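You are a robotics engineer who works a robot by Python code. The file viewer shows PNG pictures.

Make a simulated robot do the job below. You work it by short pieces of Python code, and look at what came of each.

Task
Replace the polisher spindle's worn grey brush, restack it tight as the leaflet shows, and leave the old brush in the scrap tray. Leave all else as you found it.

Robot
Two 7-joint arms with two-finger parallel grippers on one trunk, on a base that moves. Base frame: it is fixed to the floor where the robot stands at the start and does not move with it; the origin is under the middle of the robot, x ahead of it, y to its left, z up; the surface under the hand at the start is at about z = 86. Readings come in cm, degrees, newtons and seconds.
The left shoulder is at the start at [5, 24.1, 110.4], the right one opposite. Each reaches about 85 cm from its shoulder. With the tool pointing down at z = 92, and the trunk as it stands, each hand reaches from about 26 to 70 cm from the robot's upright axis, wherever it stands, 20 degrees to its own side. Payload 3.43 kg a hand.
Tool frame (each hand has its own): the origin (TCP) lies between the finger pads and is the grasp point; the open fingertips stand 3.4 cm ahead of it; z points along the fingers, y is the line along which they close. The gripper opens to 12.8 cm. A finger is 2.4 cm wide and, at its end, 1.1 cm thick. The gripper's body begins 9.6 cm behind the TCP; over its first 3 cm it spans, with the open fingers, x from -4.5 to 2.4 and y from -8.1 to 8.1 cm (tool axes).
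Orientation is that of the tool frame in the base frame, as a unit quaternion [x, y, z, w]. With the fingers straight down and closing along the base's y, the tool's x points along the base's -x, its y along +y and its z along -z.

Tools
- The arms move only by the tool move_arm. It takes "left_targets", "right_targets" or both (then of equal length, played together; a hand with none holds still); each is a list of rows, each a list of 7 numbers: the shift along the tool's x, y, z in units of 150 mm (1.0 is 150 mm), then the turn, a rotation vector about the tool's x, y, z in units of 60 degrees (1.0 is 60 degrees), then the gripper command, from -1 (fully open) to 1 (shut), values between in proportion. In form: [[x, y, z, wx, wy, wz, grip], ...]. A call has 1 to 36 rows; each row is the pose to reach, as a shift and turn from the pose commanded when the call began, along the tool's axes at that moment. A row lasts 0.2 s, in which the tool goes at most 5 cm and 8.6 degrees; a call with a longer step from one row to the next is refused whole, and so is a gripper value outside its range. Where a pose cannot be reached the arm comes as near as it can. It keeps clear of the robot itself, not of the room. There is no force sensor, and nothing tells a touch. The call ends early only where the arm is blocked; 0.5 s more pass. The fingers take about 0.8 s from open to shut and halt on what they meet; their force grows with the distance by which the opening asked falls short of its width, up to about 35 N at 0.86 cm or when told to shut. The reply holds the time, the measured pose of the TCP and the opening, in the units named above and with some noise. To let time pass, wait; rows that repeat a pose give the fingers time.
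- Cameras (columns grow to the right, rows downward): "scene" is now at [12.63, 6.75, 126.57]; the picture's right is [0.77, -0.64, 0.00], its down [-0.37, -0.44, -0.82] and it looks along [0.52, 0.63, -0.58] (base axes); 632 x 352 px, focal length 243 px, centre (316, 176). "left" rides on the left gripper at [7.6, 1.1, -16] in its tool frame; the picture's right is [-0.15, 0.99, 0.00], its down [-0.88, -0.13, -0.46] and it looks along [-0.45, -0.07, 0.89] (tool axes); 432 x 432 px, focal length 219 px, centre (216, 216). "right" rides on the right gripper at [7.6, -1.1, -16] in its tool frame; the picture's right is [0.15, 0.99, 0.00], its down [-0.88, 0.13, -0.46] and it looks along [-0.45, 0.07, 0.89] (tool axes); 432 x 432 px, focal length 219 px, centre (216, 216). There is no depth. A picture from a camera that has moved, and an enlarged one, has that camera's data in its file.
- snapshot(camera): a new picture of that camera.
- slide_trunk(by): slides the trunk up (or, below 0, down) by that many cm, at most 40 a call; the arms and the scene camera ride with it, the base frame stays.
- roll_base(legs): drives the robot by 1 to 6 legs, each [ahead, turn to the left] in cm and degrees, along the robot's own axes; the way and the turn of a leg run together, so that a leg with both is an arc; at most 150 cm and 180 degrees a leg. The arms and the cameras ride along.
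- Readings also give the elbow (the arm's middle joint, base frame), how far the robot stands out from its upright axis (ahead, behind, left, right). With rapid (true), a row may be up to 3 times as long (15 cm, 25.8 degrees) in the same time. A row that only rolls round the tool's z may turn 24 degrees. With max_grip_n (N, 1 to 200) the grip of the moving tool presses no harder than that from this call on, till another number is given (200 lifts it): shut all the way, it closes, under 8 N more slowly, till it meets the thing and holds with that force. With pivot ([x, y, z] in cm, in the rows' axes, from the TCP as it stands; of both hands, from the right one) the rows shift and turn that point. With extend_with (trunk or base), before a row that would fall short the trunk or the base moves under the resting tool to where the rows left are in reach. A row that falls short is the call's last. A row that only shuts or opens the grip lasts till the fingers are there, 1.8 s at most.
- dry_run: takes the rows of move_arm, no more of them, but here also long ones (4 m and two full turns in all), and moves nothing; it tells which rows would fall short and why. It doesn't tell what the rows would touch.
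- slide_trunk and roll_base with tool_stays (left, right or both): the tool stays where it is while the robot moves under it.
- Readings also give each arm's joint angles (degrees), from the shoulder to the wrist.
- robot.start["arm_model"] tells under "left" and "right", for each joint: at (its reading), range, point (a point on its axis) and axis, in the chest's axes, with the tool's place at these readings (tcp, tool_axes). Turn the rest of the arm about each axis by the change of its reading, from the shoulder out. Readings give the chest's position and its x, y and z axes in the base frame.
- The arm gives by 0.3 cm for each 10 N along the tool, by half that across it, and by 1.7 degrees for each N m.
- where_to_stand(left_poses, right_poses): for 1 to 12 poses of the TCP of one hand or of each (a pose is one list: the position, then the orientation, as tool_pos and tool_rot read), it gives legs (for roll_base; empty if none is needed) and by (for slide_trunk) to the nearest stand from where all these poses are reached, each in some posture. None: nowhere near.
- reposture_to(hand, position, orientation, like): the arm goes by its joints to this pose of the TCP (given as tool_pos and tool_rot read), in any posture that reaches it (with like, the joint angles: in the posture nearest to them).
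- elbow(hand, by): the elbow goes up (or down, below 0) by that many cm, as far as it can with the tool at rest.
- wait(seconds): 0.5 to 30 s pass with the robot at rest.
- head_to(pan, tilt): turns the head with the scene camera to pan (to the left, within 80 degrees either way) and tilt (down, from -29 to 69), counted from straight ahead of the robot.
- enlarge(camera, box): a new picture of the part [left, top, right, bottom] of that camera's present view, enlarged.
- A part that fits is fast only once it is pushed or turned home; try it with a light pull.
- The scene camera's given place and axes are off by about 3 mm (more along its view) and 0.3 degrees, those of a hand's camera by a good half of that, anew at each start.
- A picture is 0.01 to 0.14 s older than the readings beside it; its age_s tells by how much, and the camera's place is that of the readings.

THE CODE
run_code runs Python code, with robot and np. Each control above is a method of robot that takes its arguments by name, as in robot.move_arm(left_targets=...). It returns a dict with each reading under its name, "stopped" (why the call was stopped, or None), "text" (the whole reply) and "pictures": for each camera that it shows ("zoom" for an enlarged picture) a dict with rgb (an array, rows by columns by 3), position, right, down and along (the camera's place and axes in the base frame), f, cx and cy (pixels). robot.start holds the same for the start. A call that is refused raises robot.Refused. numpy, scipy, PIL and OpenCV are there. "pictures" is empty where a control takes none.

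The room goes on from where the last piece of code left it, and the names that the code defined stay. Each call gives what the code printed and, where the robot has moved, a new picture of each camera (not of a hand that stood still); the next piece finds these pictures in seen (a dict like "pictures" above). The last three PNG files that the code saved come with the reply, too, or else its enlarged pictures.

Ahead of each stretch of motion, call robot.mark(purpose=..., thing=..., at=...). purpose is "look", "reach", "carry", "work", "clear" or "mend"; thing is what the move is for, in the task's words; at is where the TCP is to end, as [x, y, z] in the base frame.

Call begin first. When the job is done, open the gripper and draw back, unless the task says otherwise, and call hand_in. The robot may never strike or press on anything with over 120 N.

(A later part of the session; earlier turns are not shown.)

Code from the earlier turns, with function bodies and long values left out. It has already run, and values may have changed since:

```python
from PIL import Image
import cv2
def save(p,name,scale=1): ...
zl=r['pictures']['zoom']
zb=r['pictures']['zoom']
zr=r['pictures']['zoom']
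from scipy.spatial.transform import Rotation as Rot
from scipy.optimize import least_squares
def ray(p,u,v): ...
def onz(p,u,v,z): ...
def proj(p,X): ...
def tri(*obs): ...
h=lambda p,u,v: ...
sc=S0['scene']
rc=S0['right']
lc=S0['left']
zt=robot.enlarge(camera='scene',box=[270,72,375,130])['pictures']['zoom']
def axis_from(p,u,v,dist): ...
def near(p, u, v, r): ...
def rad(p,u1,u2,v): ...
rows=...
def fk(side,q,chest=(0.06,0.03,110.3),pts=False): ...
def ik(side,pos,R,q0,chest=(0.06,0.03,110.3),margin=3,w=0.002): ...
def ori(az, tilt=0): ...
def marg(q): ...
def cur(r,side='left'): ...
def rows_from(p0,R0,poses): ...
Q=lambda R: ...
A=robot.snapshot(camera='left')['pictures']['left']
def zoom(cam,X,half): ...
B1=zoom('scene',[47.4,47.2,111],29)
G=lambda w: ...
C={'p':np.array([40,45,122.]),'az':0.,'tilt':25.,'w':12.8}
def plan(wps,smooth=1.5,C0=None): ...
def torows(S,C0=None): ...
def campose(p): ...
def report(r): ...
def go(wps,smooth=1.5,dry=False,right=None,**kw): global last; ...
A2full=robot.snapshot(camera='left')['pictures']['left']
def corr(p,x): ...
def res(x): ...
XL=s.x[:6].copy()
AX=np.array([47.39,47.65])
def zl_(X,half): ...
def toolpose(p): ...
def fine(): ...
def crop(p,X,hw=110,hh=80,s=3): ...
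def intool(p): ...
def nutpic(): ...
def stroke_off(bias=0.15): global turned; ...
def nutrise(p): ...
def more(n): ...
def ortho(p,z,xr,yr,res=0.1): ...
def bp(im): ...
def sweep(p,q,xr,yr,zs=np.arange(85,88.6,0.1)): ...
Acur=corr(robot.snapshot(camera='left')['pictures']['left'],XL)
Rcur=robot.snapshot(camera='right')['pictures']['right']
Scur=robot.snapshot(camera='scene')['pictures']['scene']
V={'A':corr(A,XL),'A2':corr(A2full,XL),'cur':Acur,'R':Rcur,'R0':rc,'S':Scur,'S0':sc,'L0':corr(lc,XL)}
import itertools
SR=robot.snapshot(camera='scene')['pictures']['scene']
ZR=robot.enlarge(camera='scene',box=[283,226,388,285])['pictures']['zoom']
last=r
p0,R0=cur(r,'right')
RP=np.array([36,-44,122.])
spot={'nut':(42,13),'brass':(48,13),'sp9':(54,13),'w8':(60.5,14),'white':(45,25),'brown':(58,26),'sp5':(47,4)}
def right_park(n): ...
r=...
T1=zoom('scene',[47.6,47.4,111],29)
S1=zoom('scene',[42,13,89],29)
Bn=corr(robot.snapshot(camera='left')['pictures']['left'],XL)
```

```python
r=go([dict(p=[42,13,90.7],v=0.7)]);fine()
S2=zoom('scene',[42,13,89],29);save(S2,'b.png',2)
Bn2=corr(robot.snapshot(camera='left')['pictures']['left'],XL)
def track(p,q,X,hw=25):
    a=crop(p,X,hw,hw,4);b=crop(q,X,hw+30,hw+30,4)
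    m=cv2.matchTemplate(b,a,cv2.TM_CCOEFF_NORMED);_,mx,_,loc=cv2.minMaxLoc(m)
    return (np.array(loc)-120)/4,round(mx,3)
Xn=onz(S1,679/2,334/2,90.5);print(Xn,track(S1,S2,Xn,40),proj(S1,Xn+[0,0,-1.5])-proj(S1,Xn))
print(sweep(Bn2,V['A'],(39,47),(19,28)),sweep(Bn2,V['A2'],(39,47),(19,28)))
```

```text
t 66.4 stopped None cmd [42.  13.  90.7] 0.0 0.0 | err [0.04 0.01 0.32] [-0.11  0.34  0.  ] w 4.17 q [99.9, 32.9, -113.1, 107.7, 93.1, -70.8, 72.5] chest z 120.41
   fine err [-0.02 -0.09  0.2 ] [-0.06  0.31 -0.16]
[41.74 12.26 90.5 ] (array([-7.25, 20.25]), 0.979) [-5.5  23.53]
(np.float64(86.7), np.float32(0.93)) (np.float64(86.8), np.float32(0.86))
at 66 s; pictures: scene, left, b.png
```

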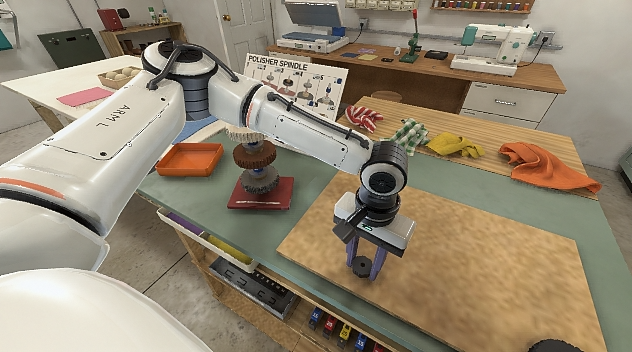

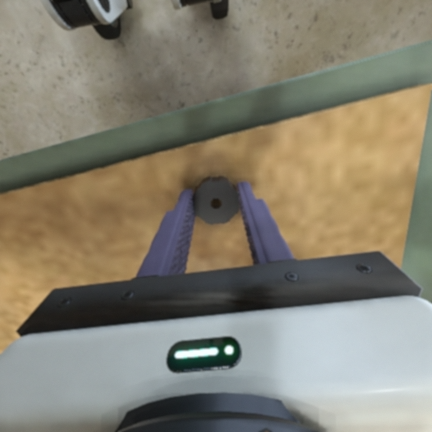

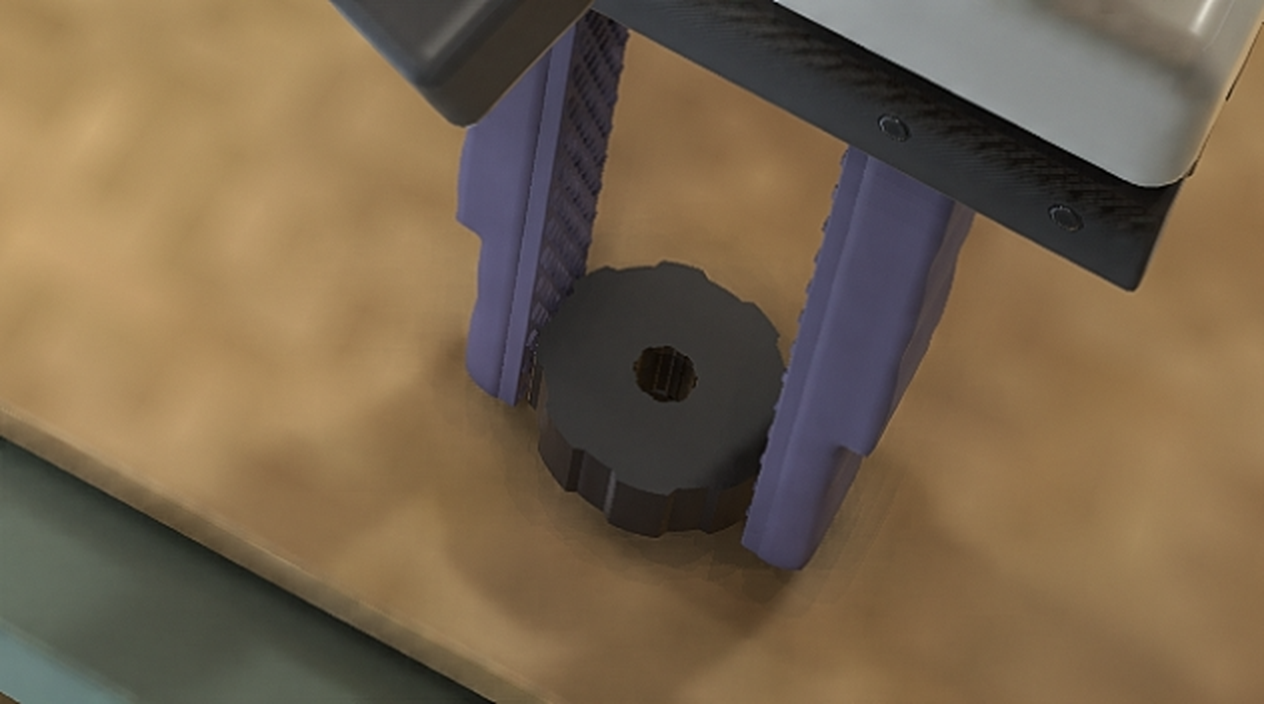

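```python
BZ=87.05
Nref=intool(nutpic())
ZR2=zoom('right',[42.4,-21.3,89.5],42);save(ZR2,'c.png',2)
robot.mark(purpose='clear',thing='spindle nut',at=[42,13,96])
r=go([dict(w=6.0,n=2),dict(d=[0,0,0.25],n=1)],smooth=0)
robot.mark(purpose='reach',thing='brass washer',at=[*AX,113.8])
r=go([dict(d=[0,0,5],v=3),dict(p=[45,33,117.5],w=5.6),dict(p=[*AX,118]),dict(p=[*AX,115.5],v=2)])
L=zl_([*AX,111.5],36);save(L,'a.png',2);print(2*proj(L,[[*AX,111.0],[*AX,112.9]]))
T1=zoom('scene',[47.6,47.4,111],29);save(T1,'b.png',2)
```

```text
t 67.7 stopped None cmd [42.   13.   90.95] 0.0 0.0 | err [ 0.2  -0.01 -0.05] [-0.11  0.34  0.  ] w 6.0 q [99.8, 33.0, -113.1, 107.7, 93.0, -70.7, 72.5] chest z 120.48
t 71.1 stopped None cmd [ 47.39  47.65 115.5 ] 0.0 0.0 | err [-0.14  0.07 -0.04] [ 0.    0.11 -0.11] w 5.7 q [123.4, 61.2, -105.4, 71.1, 100.5, -108.5, 9.4] chest z 120.65
[[429.41 444.57]
 [428.04 533.58]]
at 71 s; pictures: scene, left, c.png, a.png, b.png
```

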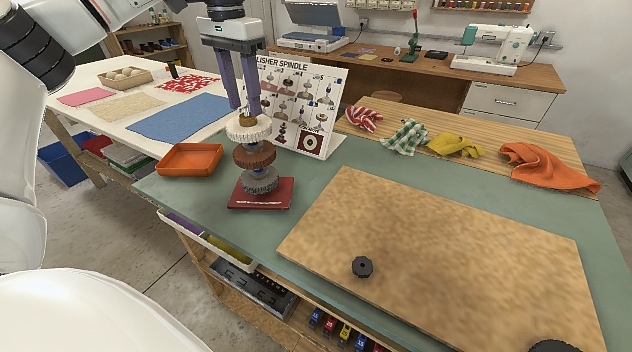

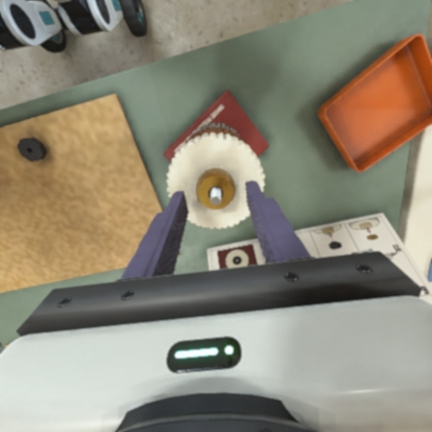

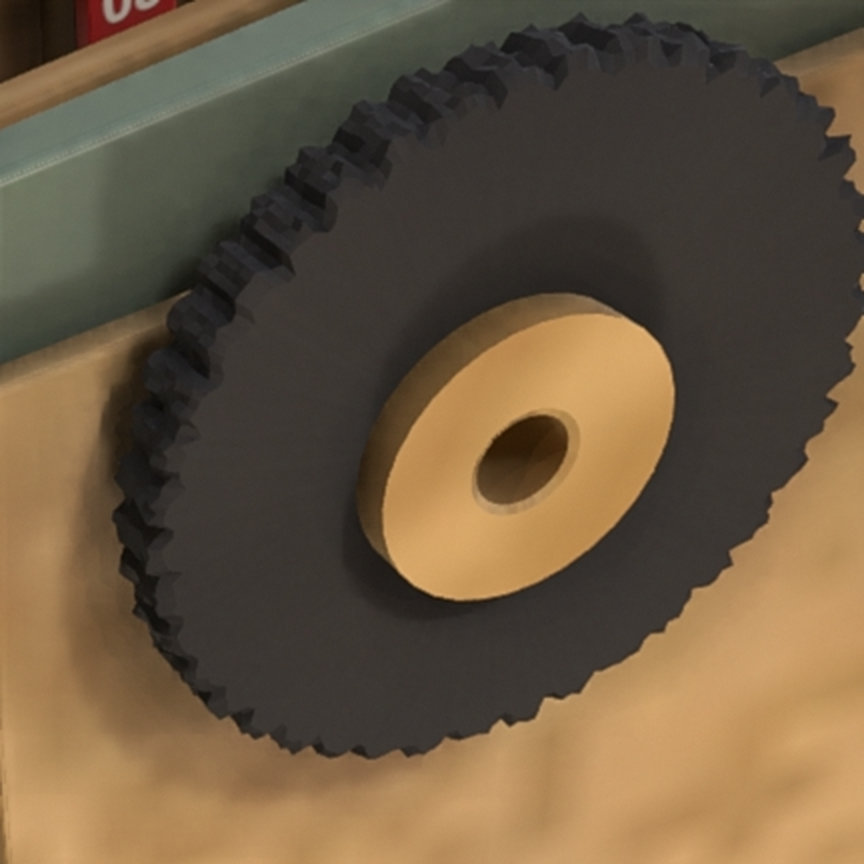

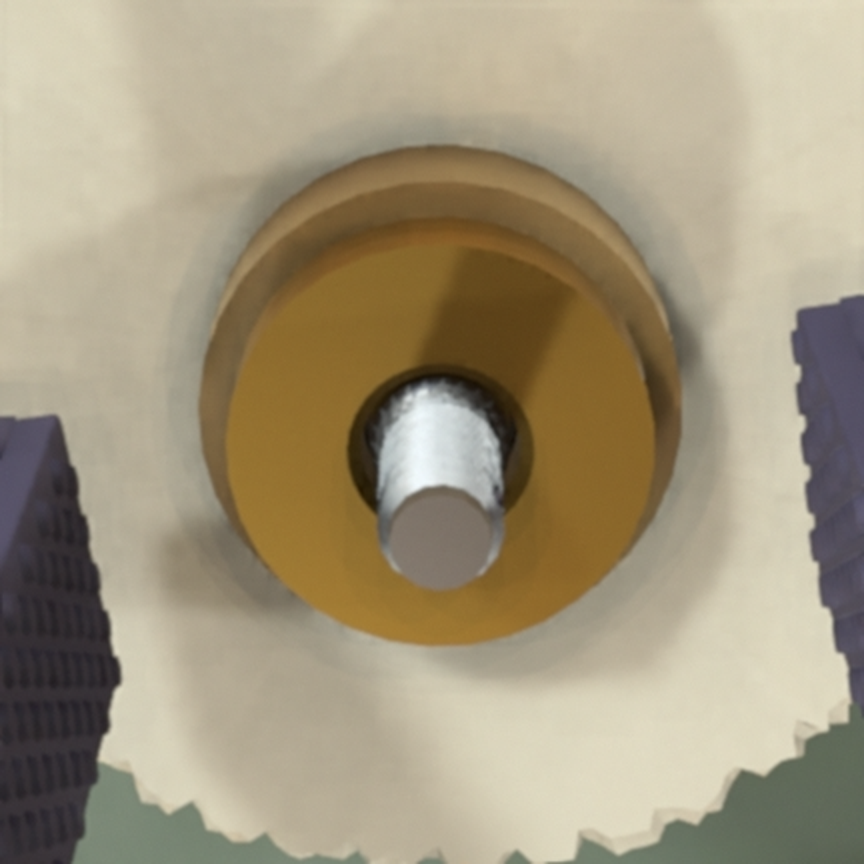

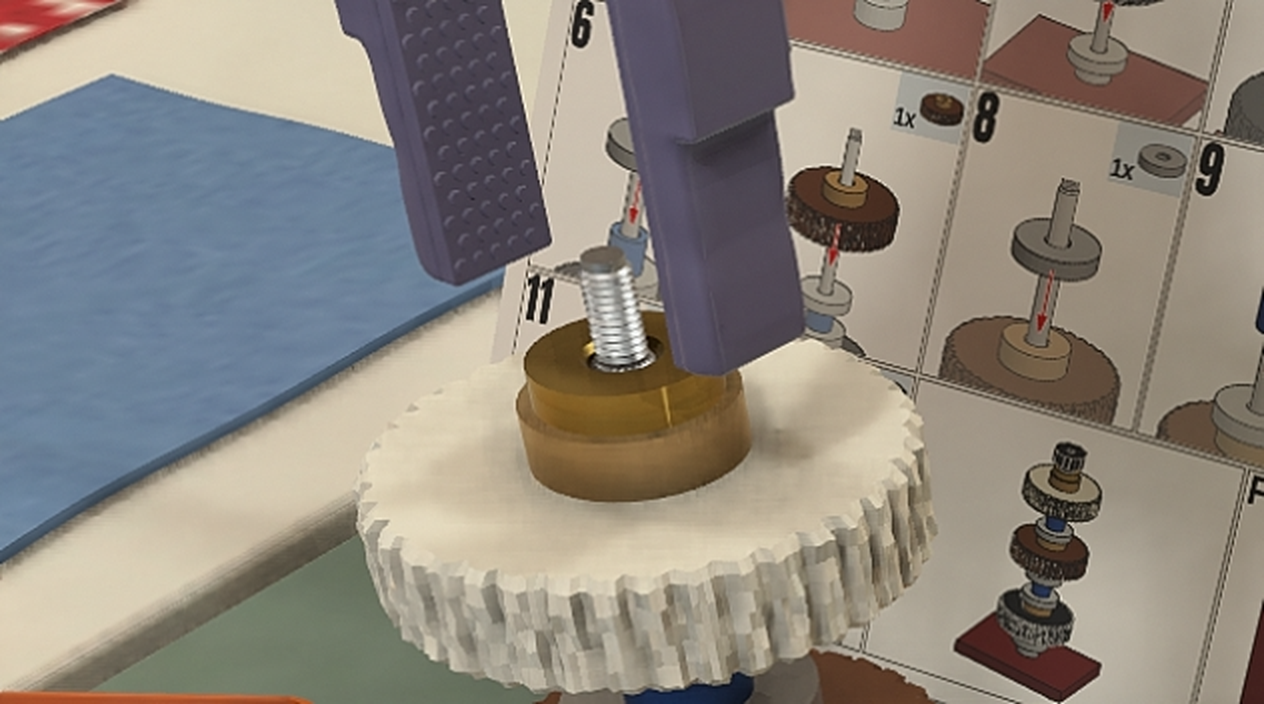

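```python
print('axis by this view',onz(L,441/2,446/2,111.0),'in tool',onz(intool(L),441/2,446/2,4.5))
print('new brush',tri(h(ZR2,527,461),h(zr,352,417)))
AX=np.array([47.39,47.68])
obs=[(zt,597,102,[*AX,113.23],1.0),(B1,637,242,[*AX,113.23],1.0),(S2,665,374,[41.87,12.95,89.28],2.5),(T1,593+0,0,None,0)]
def res2(x):
    out=list(x[:3]/[0.25,0.25,0.6])+list(x[3:6]/0.25)
    for p,u,v,X,s_ in obs[:3]: out+=list((proj(corr(p,x),X)-[u/2,v/2])/s_)
    out+=list((proj(corr(T1,x),[*AX,x[6]])-[603/2,260/2])/1.0)
    out+=list((proj(corr(T1,x),[*AX,111.0])-[622/2,353/2])/2.0)
    out+=list((proj(corr(ZR,x),x[7:10])-[636/2,271/2])/1.0)
    out+=list((proj(zr,x[7:10])-[352/2,417/2])/4.0)+list((proj(ZR2,x[7:10])-[527/2,461/2])/4.0)
    # the spindle is upright: lowest spacer's centre line
    o,d=ray(corr(zl,x),618/2,440/2);n=np.array([-d[1],d[0]]);n/=np.linalg.norm(n);out.append(n@(AX-o[:2])/0.06)
    # plate corners from the hand camera fit
    out+=list((proj(corr(zb,x),[46.57,37.36,87.56])-[925/2,582/2])/8)
    return np.array(out)
s=least_squares(res2,np.r_[np.zeros(6),112.9,42.4,-21.3,91]);XS=s.x[:6].copy();print(s.x,s.fun.round(1))
def near2(p,u,v,r):
    o,d=ray(corr(p,XS),u/2,v/2);Dd=np.linalg.norm(AX-o[:2]);return (o+d*(Dd-r)/np.linalg.norm(d[:2]))[2]
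def rad2(p,u1,u2,v):
    pp=corr(p,XS);Dd=np.linalg.norm(AX-pp['position'][:2]);return np.linalg.norm(axis_from(pp,u1/2,v/2,Dd)-axis_from(pp,u2/2,v/2,Dd))/2
for n,p,u1,u2,v,vt,vb in rows:
    r_=rad2(p,u1,u2,v); print(n,'dia %.2f'%(2*r_),'top',None if vt is None else round(near2(p,(u1+u2)/2,vt,r_),2),'bot',round(near2(p,(u1+u2)/2,vb,r_),2))
```

```text
axis by this view [ 47.42  47.74 111.  ] in tool [ 0.03 -0.03  4.5 ]
new brush (array([ 42.32, -20.85,  91.99]), [0.0, 0.0])
[ -0.08  -0.11   0.73   0.11  -0.25   0.   112.82  42.38 -20.79  91.98] [-0.3 -0.4  1.2  0.4 -1.   0.   0.3  0.3 -0.2 -0.2 -0.1 -0.1  0.1 -0.
 -0.1 -0.3  0.3  0.   0.5  0.5  0.4  0.2  0.5 -0.7 -0.5]
nut dia 4.34 top 113.27 bot 111.86
neck dia 2.35 top None bot 111.03
brass dia 3.58 top 111.06 bot 110.23
whub dia 4.17 top 110.31 bot 109.06
white dia 10.69 top 109.23 bot 106.83
sp9 dia 2.60 top None bot 103.7
w8 dia 5.19 top 103.64 bot 102.72
bhub dia 4.24 top None bot 101.54
brown dia 10.71 top 101.7 bot 99.4
w6 dia 5.02 top None bot 97.21
sp5 dia 2.62 top None bot 95.26
w4 dia 5.22 top 95.28 bot 94.34
ghub dia 4.22 top None bot 93.16
grey dia 10.59 top 93.36 bot 91.05
at 71 s; pictures: none, as the robot has not moved
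```

```python
AX=np.array([47.40,47.69]);TIP=112.85;BZ=87.1
part={'brass':dict(bot=110.25,top=111.05,d=3.6,tipz=110.42,name='brass washer'),
'white':dict(bot=105.65,top=110.25,d=4.2,tipz=109.38,name='white wheel'),
'sp9':dict(bot=103.65,top=105.65,d=2.6,tipz=104.0,name='upper blue spacer'),
'w8':dict(bot=102.75,top=103.65,d=5.2,tipz=102.9,name='upper steel washer'),
'brown':dict(bot=98.15,top=102.75,d=4.2,tipz=101.88,name='brown wheel')}
def zs_(X,half=29): return corr(zoom('scene',X,half),XS)
def pics(X,half=29):
    a=intool(nutpic());b=zs_(X,half);save(a,'a.png',2);save(b,'b.png',2);return a,b
r=go([dict(p=[*AX,113.82],v=1.2)]);fine()
r=go([dict(w=0,n=1)],smooth=0,max_grip_n=20)
a,b=pics([*AX,111]);print(2*proj(a,[0,0,113.82-111.05]))
```

```text
t 72.1 stopped None cmd [ 47.4   47.69 113.82] 0.0 0.0 | err [-0.01 -0.1  -0.04] [ 0.    0.   -0.11] w 5.7 q [121.7, 62.7, -105.4, 73.3, 100.0, -106.5, 10.0] chest z 120.65
   fine err [ 0.1   0.17 -0.14] [-0.04  0.17 -0.22]
t 73.6 stopped None cmd [ 47.4   47.69 113.82] 0.0 0.0 | err [-0.01 -0.14 -0.04] [ 0.    0.   -0.11] w 4.02 q [121.7, 62.8, -105.4, 73.4, 100.0, -106.5, 10.1] chest z 120.65
[432.95 409.96]
at 74 s; pictures: scene, left, a.png, b.png
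```

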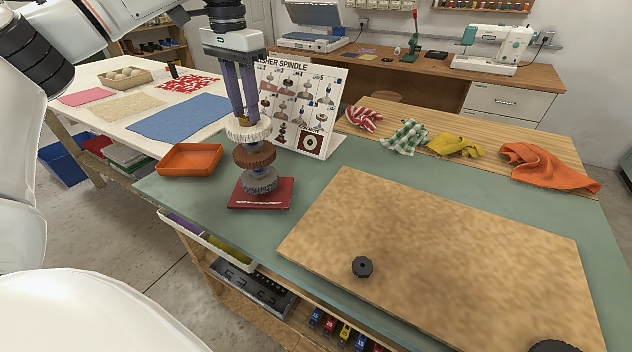

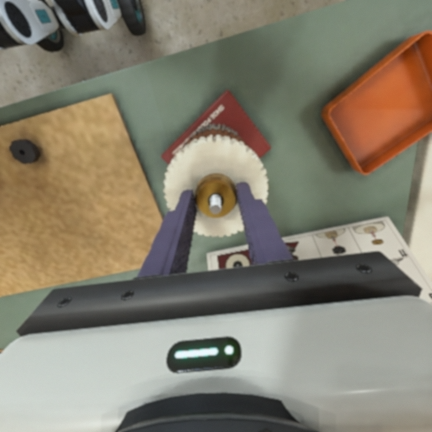

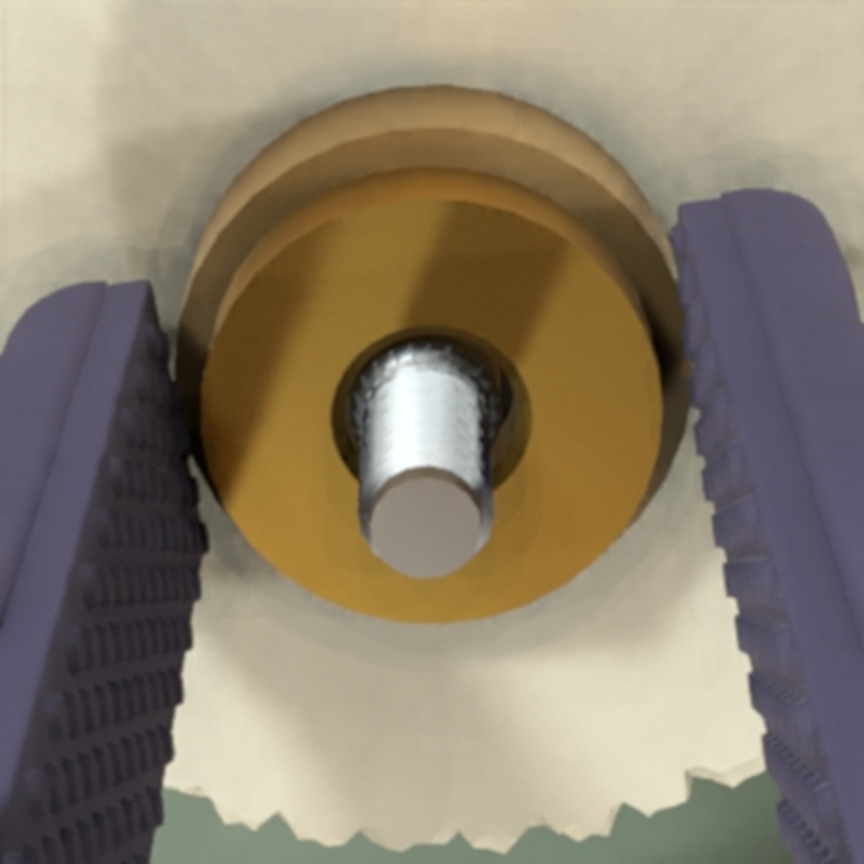

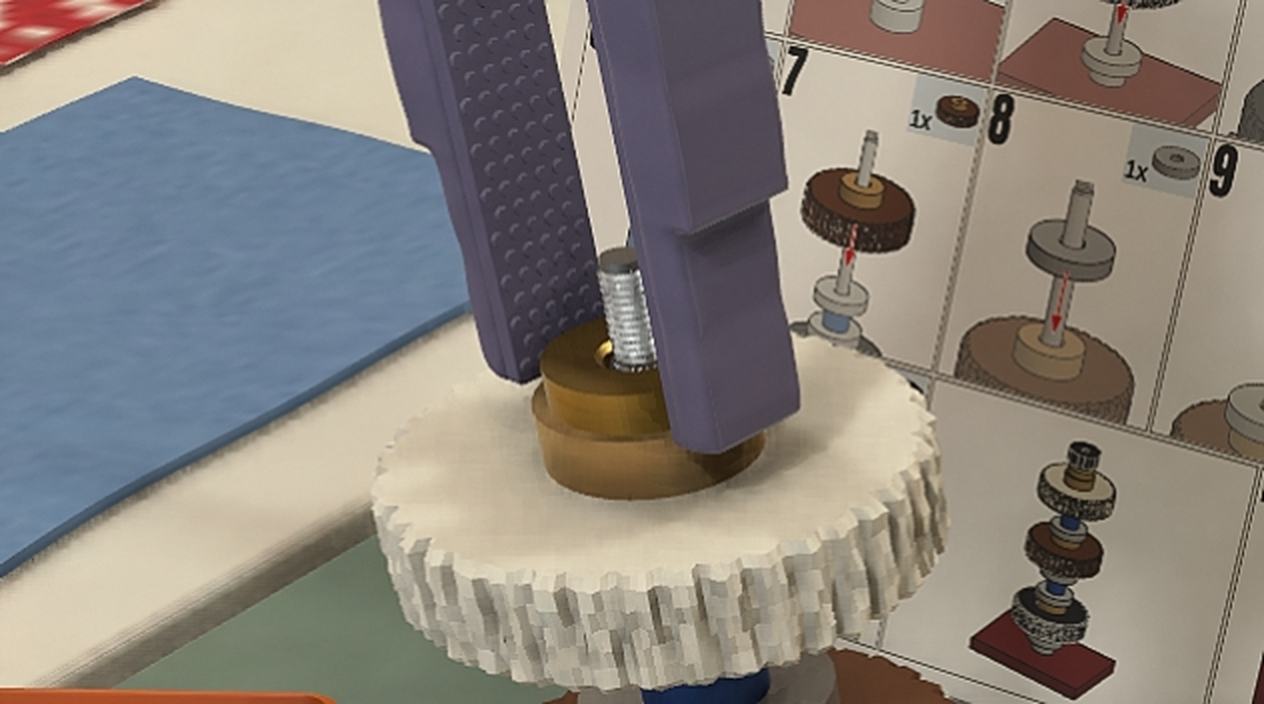

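```python
def zat(p,u,v,xy):
    o,d=ray(p,u/2,v/2);t=((np.array(xy)-o[:2])@d[:2])/(d[:2]@d[:2]);return o+d*t
print(zat(b,527,382,AX+[-1.16,2.05]),zat(b,800,412,AX+[1.1,-3.1]),zat(b,684,447,AX+[-1.16,-2.05]))
def ring(c,r,z,n=120):
    t=np.linspace(0,2*np.pi,n);return np.c_[c[0]+r*np.cos(t),c[1]+r*np.sin(t),np.full(n,z)]
def overlay(p,curves,name,s=2):
    im=np.array(Image.fromarray(p['rgb']).resize((p['rgb'].shape[1]*s,p['rgb'].shape[0]*s),Image.LANCZOS))
    for i,c in enumerate(curves):
        for u,v in proj(p,c)*s-0.5: cv2.circle(im,(int(round(u)),int(round(v))),1,[(255,0,0),(0,255,0),(0,255,255),(255,0,255),(255,255,0)][i%5],-1)
    Image.fromarray(im).save(name)
def fingers(w,p=None,R=None):
    p=C['p'] if p is None else p;R=ori(C['az'],C['tilt']) if R is None else R
    P=[]
    for sy in (-1,1):
        for yy in (w/2,w/2+1.1): P+=[[x,sy*yy,3.4] for x in np.linspace(-1.16,1.16,15)]
    return p+np.array(P)@R.T
overlay(b,[ring(AX,2.1,110.25,60),ring(AX,1.8,111.05,60),fingers(4.1)],'b.png')
```

```text
[ 46.25  49.73 110.28] [ 48.43  44.65 110.21] [ 46.33  45.57 110.11]
at 74 s; pictures: b.png
```

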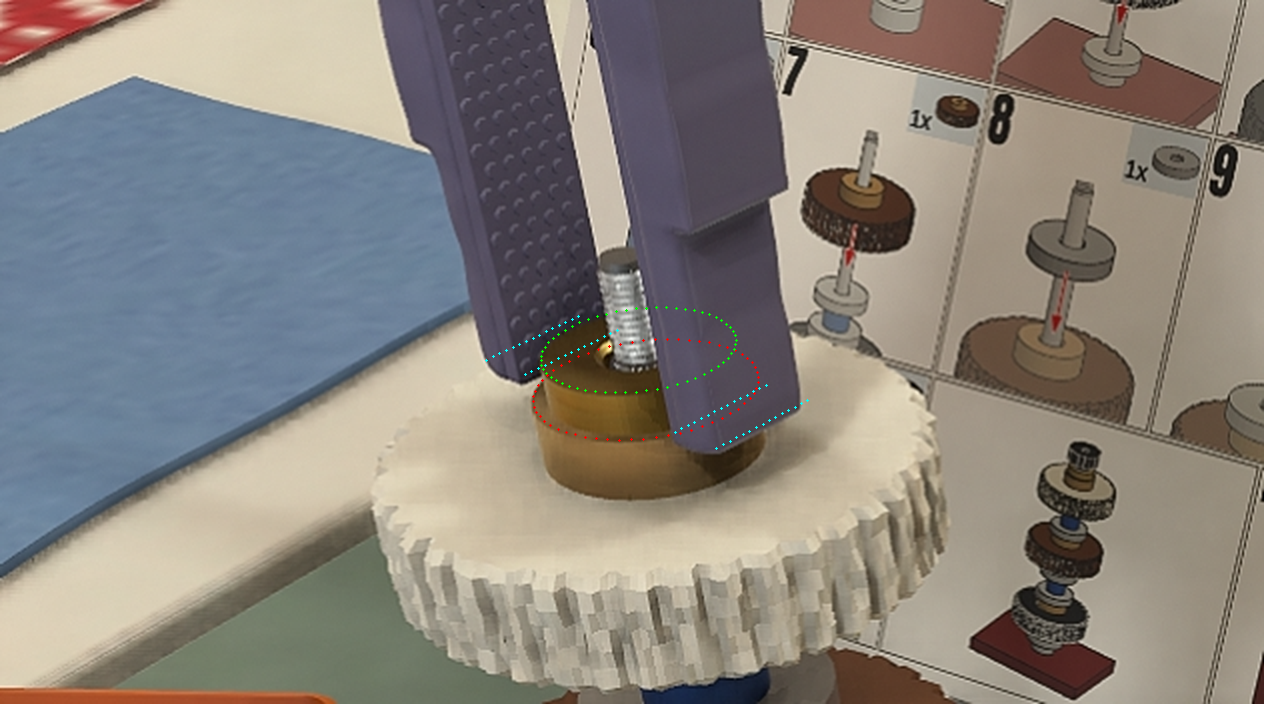

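```python
FT=3.52
robot.mark(purpose='mend',thing='brass washer',at=[*AX,114.08])
r=go([dict(w=4.9,n=2),dict(p=[*AX,114.08],n=1.5)],smooth=0)
r=go([dict(w=0,n=1)],smooth=0);fine()
a,b=pics([*AX,111]);print(2*proj(a,[0,0,114.08-111.05]))
overlay(b,[ring(AX,2.1,110.27,60),ring(AX,1.8,111.05,60),fingers(3.55)],'b.png')
```

```text
t 74.8 stopped None cmd [ 47.4   47.69 114.08] 0.0 0.0 | err [-0.1   0.   -0.07] [ 0.    0.   -0.11] w 4.91 q [121.9, 62.6, -105.2, 73.1, 100.0, -106.9, 10.0] chest z 120.65
t 76.1 stopped None cmd [ 47.4   47.69 114.08] 0.0 0.0 | err [-0.1   0.   -0.05] [ 0.    0.   -0.11] w 3.45 q [121.9, 62.6, -105.2, 73.1, 100.0, -106.9, 10.0] chest z 120.65
   fine err [ 0.05  0.16 -0.06] [-0.11 -0.03 -0.24]
[432.9  396.98]
at 76 s; pictures: scene, left, a.png, b.png
```

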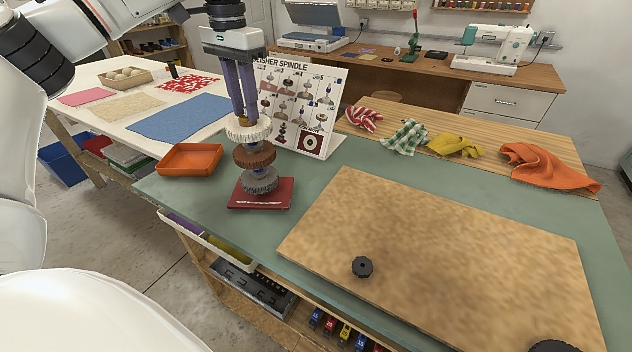

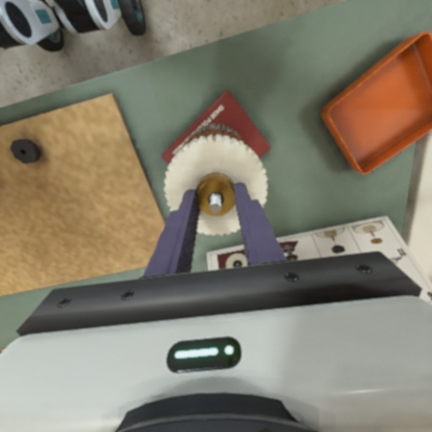

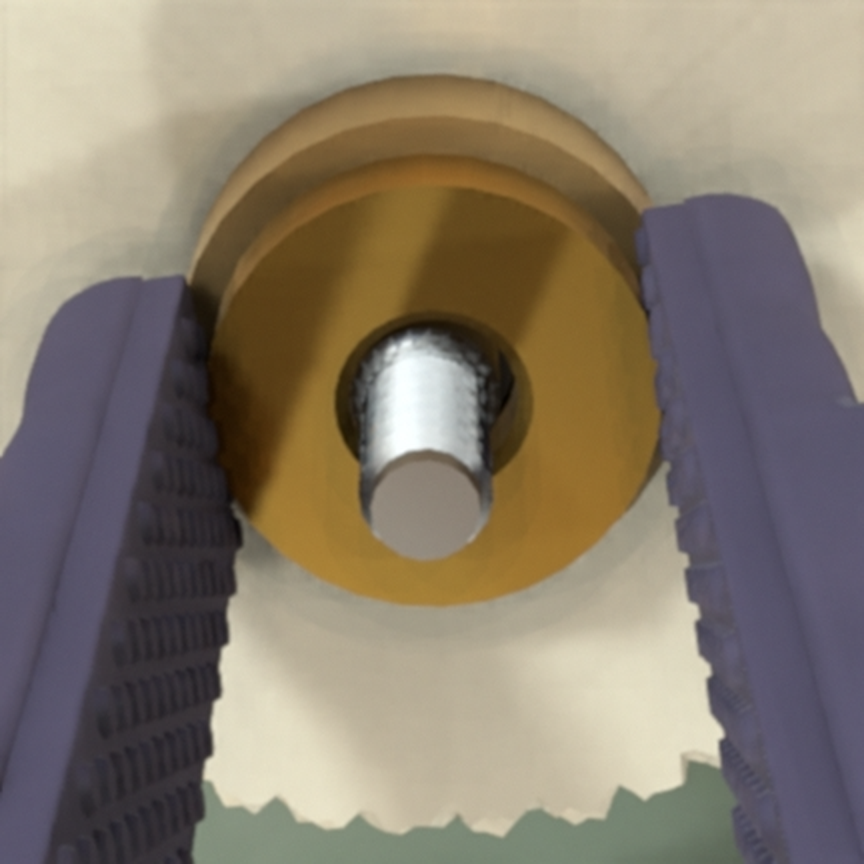

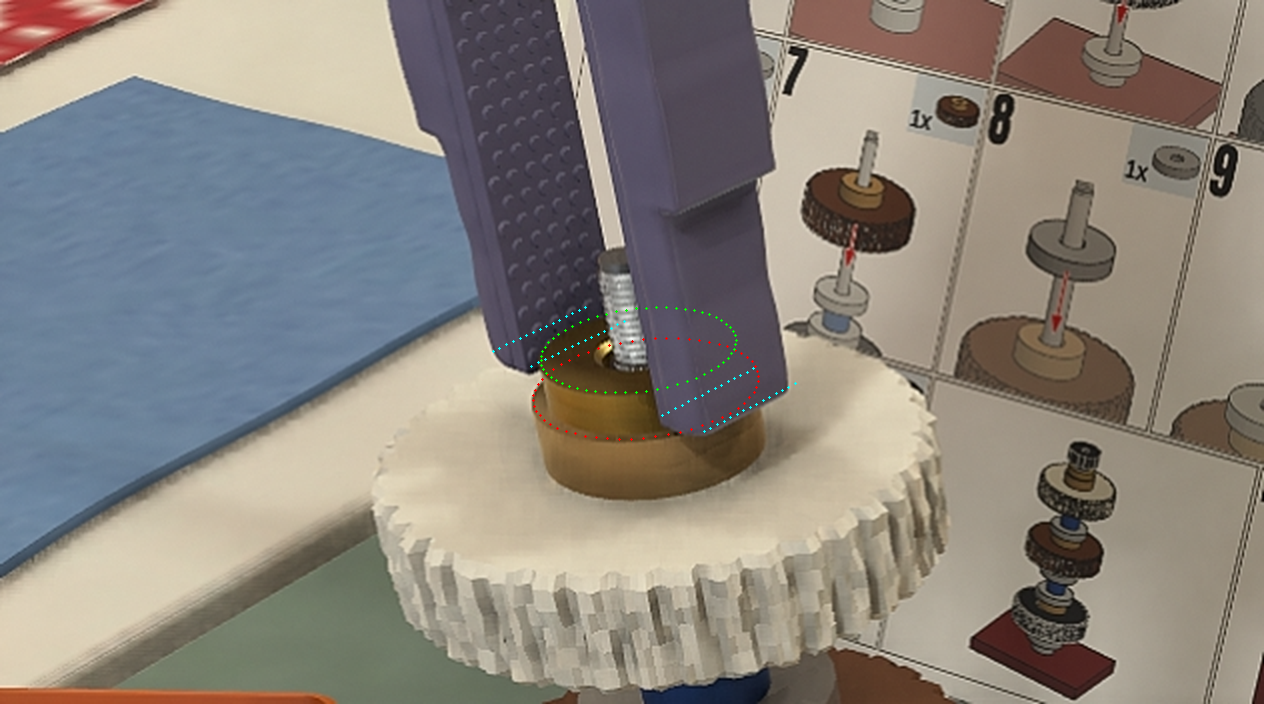

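```python
AX=np.array([47.40,47.66]);BZ=87.06
refs={}
def carry_off(n,off,rad=3):
    # off: TCP height over the part's underside
    P=part[n];P['off']=off;xy=spot[n];zt_=TIP+off
    robot.mark(purpose='carry',thing=P['name'],at=[*xy,BZ+off])
    d=np.array(xy)-AX;d/=np.linalg.norm(d)
    side=AX+d*(rad+7.5)
    wp=[dict(p=[*AX,zt_],v=1.7),dict(p=[*AX,zt_+1.8],v=1.0),dict(p=[*side,zt_+1.8]),dict(p=[*xy,BZ+off+7.0]),dict(p=[*xy,BZ+off+1.0],v=3),dict(p=[*xy,BZ+off-0.08],v=0.6)]
    r=go(wp);fine()
    P['set']=dict(C);a,b=pics([*xy,BZ+1]);refs[n]=a;return r
refs['brass0']=a
r=carry_off('brass',3.76)
```

```text
t 80.2 stopped None cmd [48.   13.   90.74] 0.0 0.0 | err [ 0.03 -0.02  0.15] [0. 0. 0.] w 3.45 q [96.8, 28.7, -110.8, 92.9, 95.4, -72.3, 62.2] chest z 120.78
   fine err [0.03 0.   0.05] [ 0.03  0.02 -0.14]
at 80 s; pictures: scene, left, a.png, b.png
```

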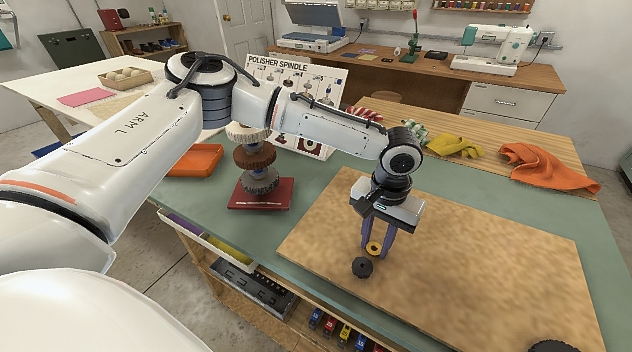

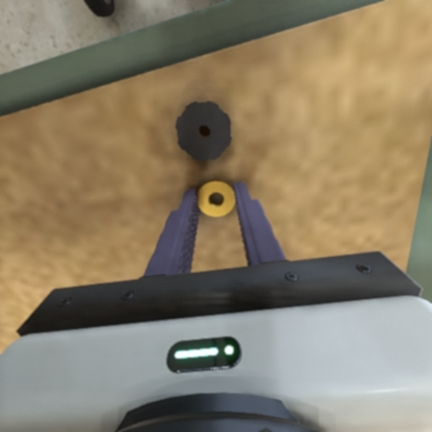

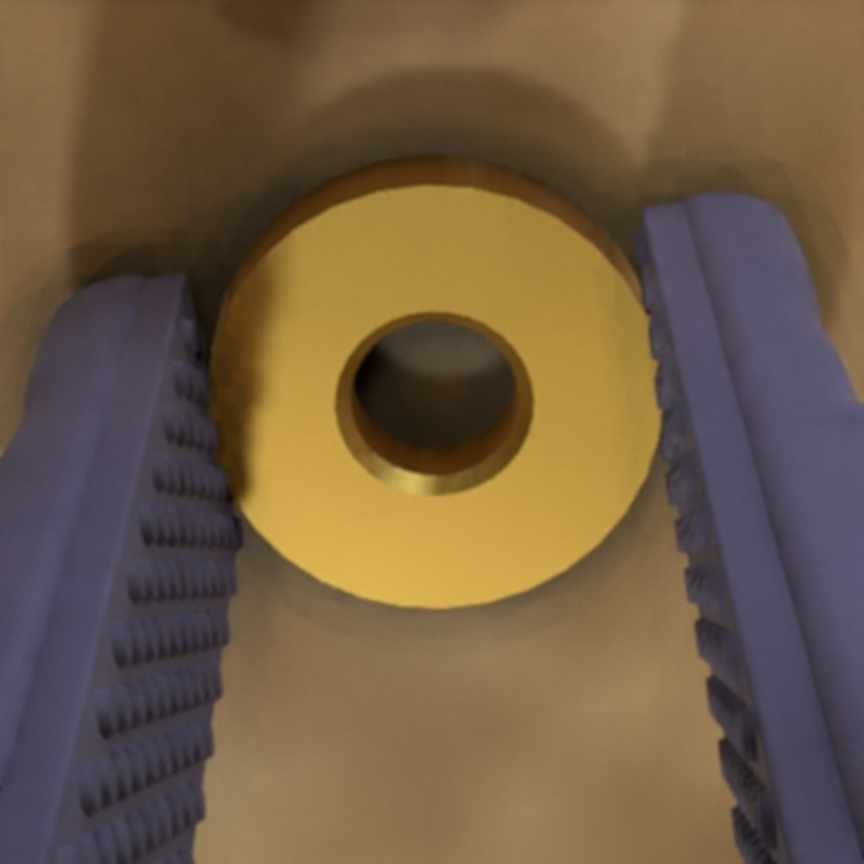

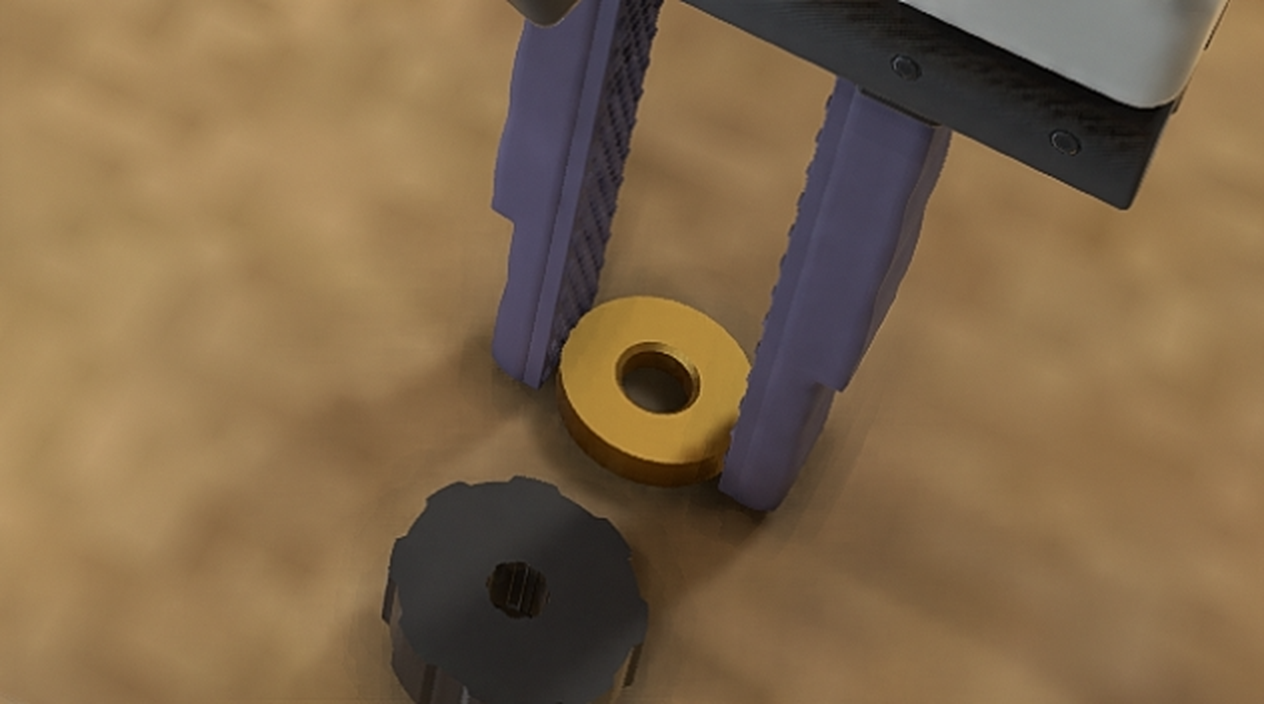

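```python
def let_go(n,w,up=0.08):
    robot.mark(purpose='clear',thing=part[n]['name'],at=list(C['p']+[0,0,5]))
    go([dict(w=w,d=[0,0,up],n=2.5)],smooth=0)
def reach_spindle(n,z,w,up=5.5):
    robot.mark(purpose='reach',thing=part[n]['name'],at=[*AX,z])
    d=C['p'][:2]-AX;d/=np.linalg.norm(d)
    go([dict(d=[0,0,up],v=3),dict(p=[*(AX+d*13),118.0],w=w),dict(p=[*AX,118.5]),dict(p=[*AX,116.5],v=2),dict(p=[*AX,z+1.0],v=3),dict(p=[*AX,z],v=1)]);fine()
def shut(n,X,**kw):
    r=go([dict(w=0,n=1)],smooth=0,**kw);fine();a,b=pics(X);refs[n+'0']=a;return a,b
let_go('brass',5.2)
reach_spindle('white',112.92,6.2)
a,b=shut('white',[*AX,110],max_grip_n=30);print(2*proj(a,[0,0,112.92-110.27]))
go([dict(p=[*AX,122.2]),dict(p=[*(AX+[0,-14]),122.2]),dict(p=[45,25,95])],dry=True)
```

```text
t 81.2 stopped None cmd [48.   13.   90.82] 0.0 0.0 | err [ 0.02 -0.01  0.06] [ 0.    0.   -0.11] w 5.15 q [96.9, 28.8, -110.8, 93.0, 95.3, -72.3, 62.2] chest z 120.78
t 85.1 stopped None cmd [ 47.4   47.66 112.92] 0.0 0.0 | err [ 0.16 -0.09 -0.09] [0.11 0.   0.11] w 6.17 q [122.2, 62.7, -107.6, 73.8, 100.6, -104.7, 10.4] chest z 120.49
   fine err [ 0.2   0.11 -0.06] [ 0.07 -0.01  0.22]
t 86.2 stopped None cmd [ 47.4   47.66 112.92] 0.0 0.0 | err [ 0.18 -0.03 -0.01] [0.11 0.   0.11] w 4.0 q [122.2, 62.7, -107.5, 73.7, 100.6, -104.9, 10.4] chest z 120.49
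   fine err [ 0.31 -0.05 -0.05] [-0.05  0.    0.16]
[432.98 416.05]
14 rows; every row is in reach
at 86 s; pictures: scene, left, a.png, b.png
```

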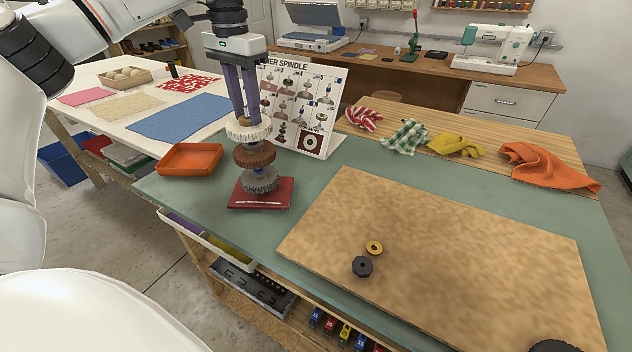

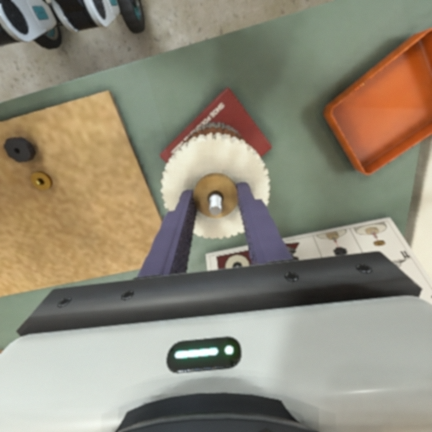

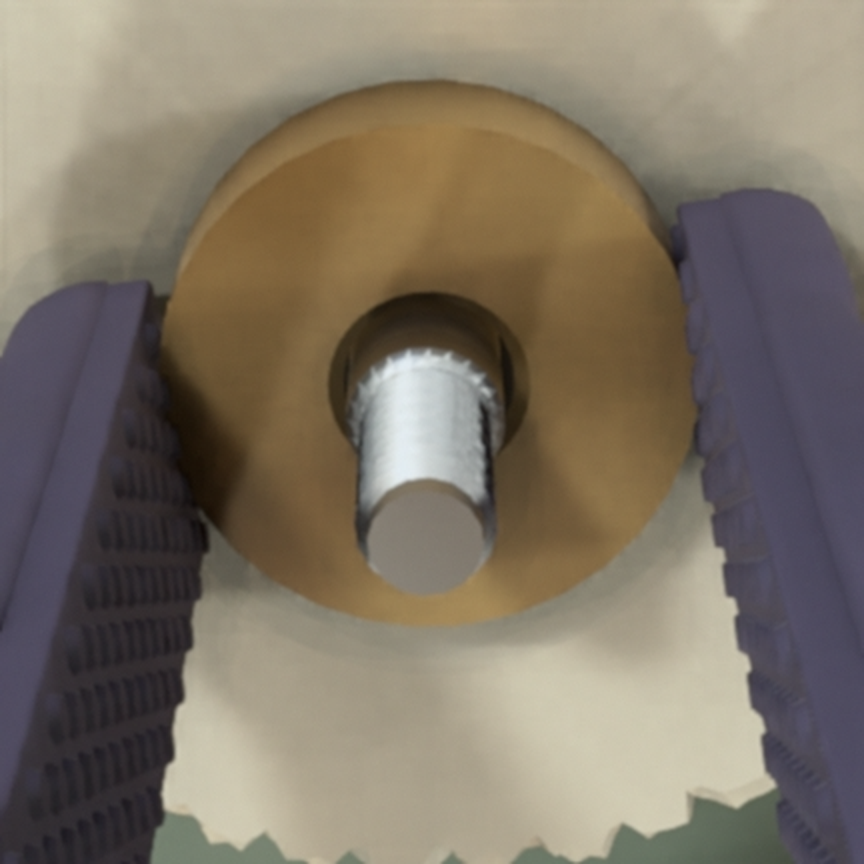

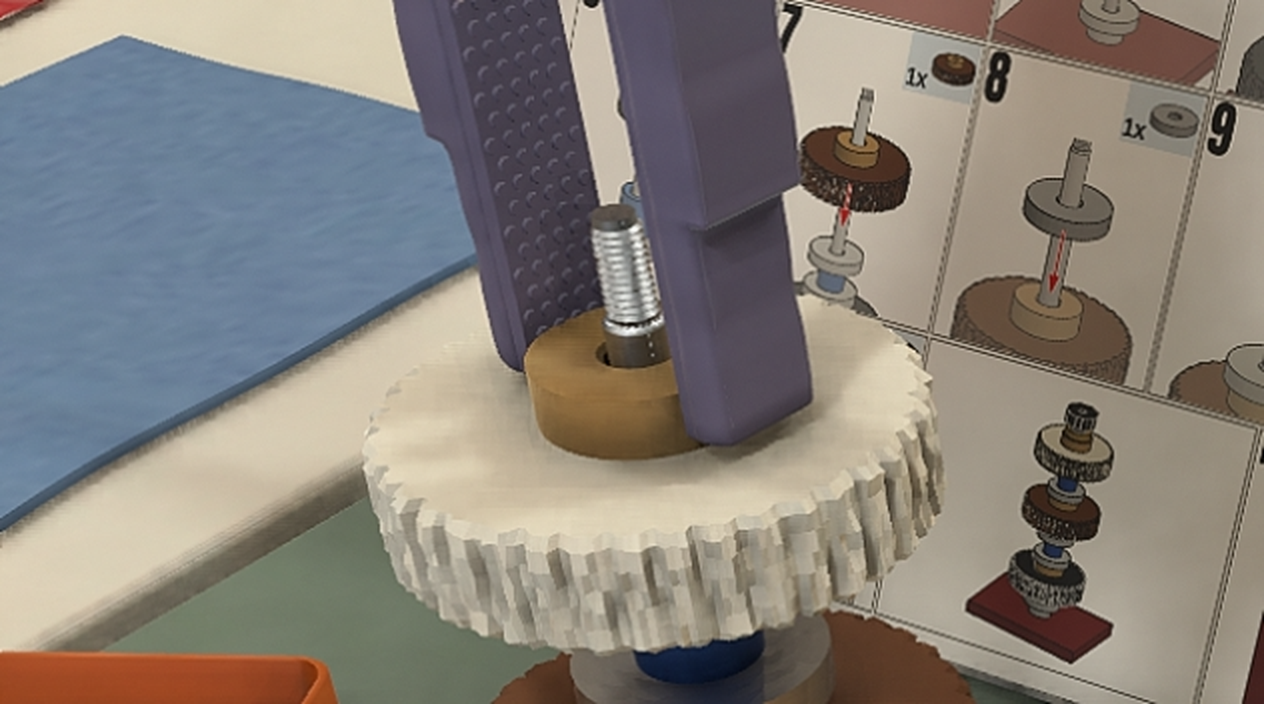

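```python
for nm,q,cz,cmd in [('brass 115.5',[123.4,61.2,-105.4,71.1,100.5,-108.5,9.4],120.65,115.5),('brass',[121.7,62.7,-105.4,73.3,100.0,-106.5,10.0],120.65,113.82),('brass2',[121.9,62.6,-105.2,73.1,100.0,-106.9,10.0],120.65,114.08),('white',[122.2,62.7,-107.6,73.8,100.6,-104.7,10.4],120.49,112.92),('white2',[122.2,62.7,-107.5,73.7,100.6,-104.9,10.4],120.49,112.92)]:
    p,R=fk('left',q,(0,0,cz));print(nm,p-[47.4,47.68,cmd],np.degrees(Rot.from_matrix(R@ori(0).T).as_rotvec()))
print(last['text'])
print(b['position'],S2['position'],T1['position'],corr(T1,XS)['position'])
print(onz(a,429/2,381/2,112.92-110.27))
```

```text
brass 115.5 [ 0.02 -0.05  0.08] [-0.04  0.07 -0.05]
brass [0.   0.01 0.  ] [-0.01 -0.01 -0.1 ]
brass2 [-0.05  0.02  0.03] [-0.02 -0.02 -0.04]
white [ 0.24 -0.05 -0.03] [ 0.11 -0.16  0.2 ]
white2 [ 0.19 -0.02  0.03] [ 0.08 -0.06  0.27]
time_s: 86.2
left_tool_pos: [47.58, 47.63, 112.91]
left_tool_rot: [-0.001, 1.0, 0.001, 0.0]
left_grip_width: 4.0
left_joint angles: [122.2, 62.7, -107.5, 73.7, 100.6, -104.9, 10.4]
left_elbow: [18.65, 50.62, 128.25]
right_tool_pos: [36.03, -44.02, 121.98]
right_tool_rot: [0.211, 0.962, -0.037, 0.17]
right_grip_width: 12.81
right_joint angles: [143.7, 80.8, -99.5, 112.1, 97.8, -115.7, 54.2]
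right_elbow: [9.32, -54.23, 125.46]
left joints allow a turn about the tool's z of: [180.0, -160.0]
trunk travel left (down, up): [-37.7, 2.4]
robot x, y, heading: [0.21, 0.2, 0.0]
stands out: [52.1, 28.0, 57.0, 60.6]
chest position: [0.01, 0.04, 120.49]
chest axes: [[1.0, 0.0, 0.0], [0.0, 1.0, 0.0], [0.0, 0.0, 1.0]]
head pan, tilt: [34.9, 39.9]
[ 14.44   5.3  135.58] [ 13.88   4.85 136.03] [ 13.97   4.87 136.08] [ 14.44   5.3  135.69]
[0.29 0.01 2.65]
at 86 s; pictures: none, as the robot has not moved
```

```python
def carry_off(n,off,rad=3,sh=(0,0)):
    P=part[n];P['off']=off;xy=spot[n];zt_=TIP+off;ax=AX+np.array(sh)
    robot.mark(purpose='carry',thing=P['name'],at=[*xy,BZ+off])
    d=np.array(xy)-AX;d/=np.linalg.norm(d)
    side=AX+d*(rad+7.5)
    wp=[dict(p=[*ax,C['p'][2]+0.8],v=0.8),dict(p=[*ax,zt_],v=1.6),dict(p=[*ax,zt_+1.8],v=1.0),dict(p=[*side,zt_+1.8]),dict(p=[*xy,BZ+off+8.0]),dict(p=[*xy,BZ+off+1.0],v=3),dict(p=[*xy,BZ+off-0.08],v=0.5)]
    r=go(wp);fine()
    P['set']=dict(C);a,b=pics([*xy,BZ+2]);refs[n]=a;return r
r=carry_off('white',112.9-105.67,rad=4,sh=(0.16,0))
```

```text
t 90.6 stopped None cmd [45.   25.   94.21] 0.0 0.0 | err [-0.04 -0.16  0.33] [ 0.11 -0.11  0.11] w 4.0 q [108.1, 49.4, -118.3, 105.9, 97.5, -73.1, 52.8] chest z 120.55
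   fine err [-0.03 -0.15  0.11] [-0.08 -0.14  0.23]
at 91 s; pictures: scene, left, a.png, b.png
```

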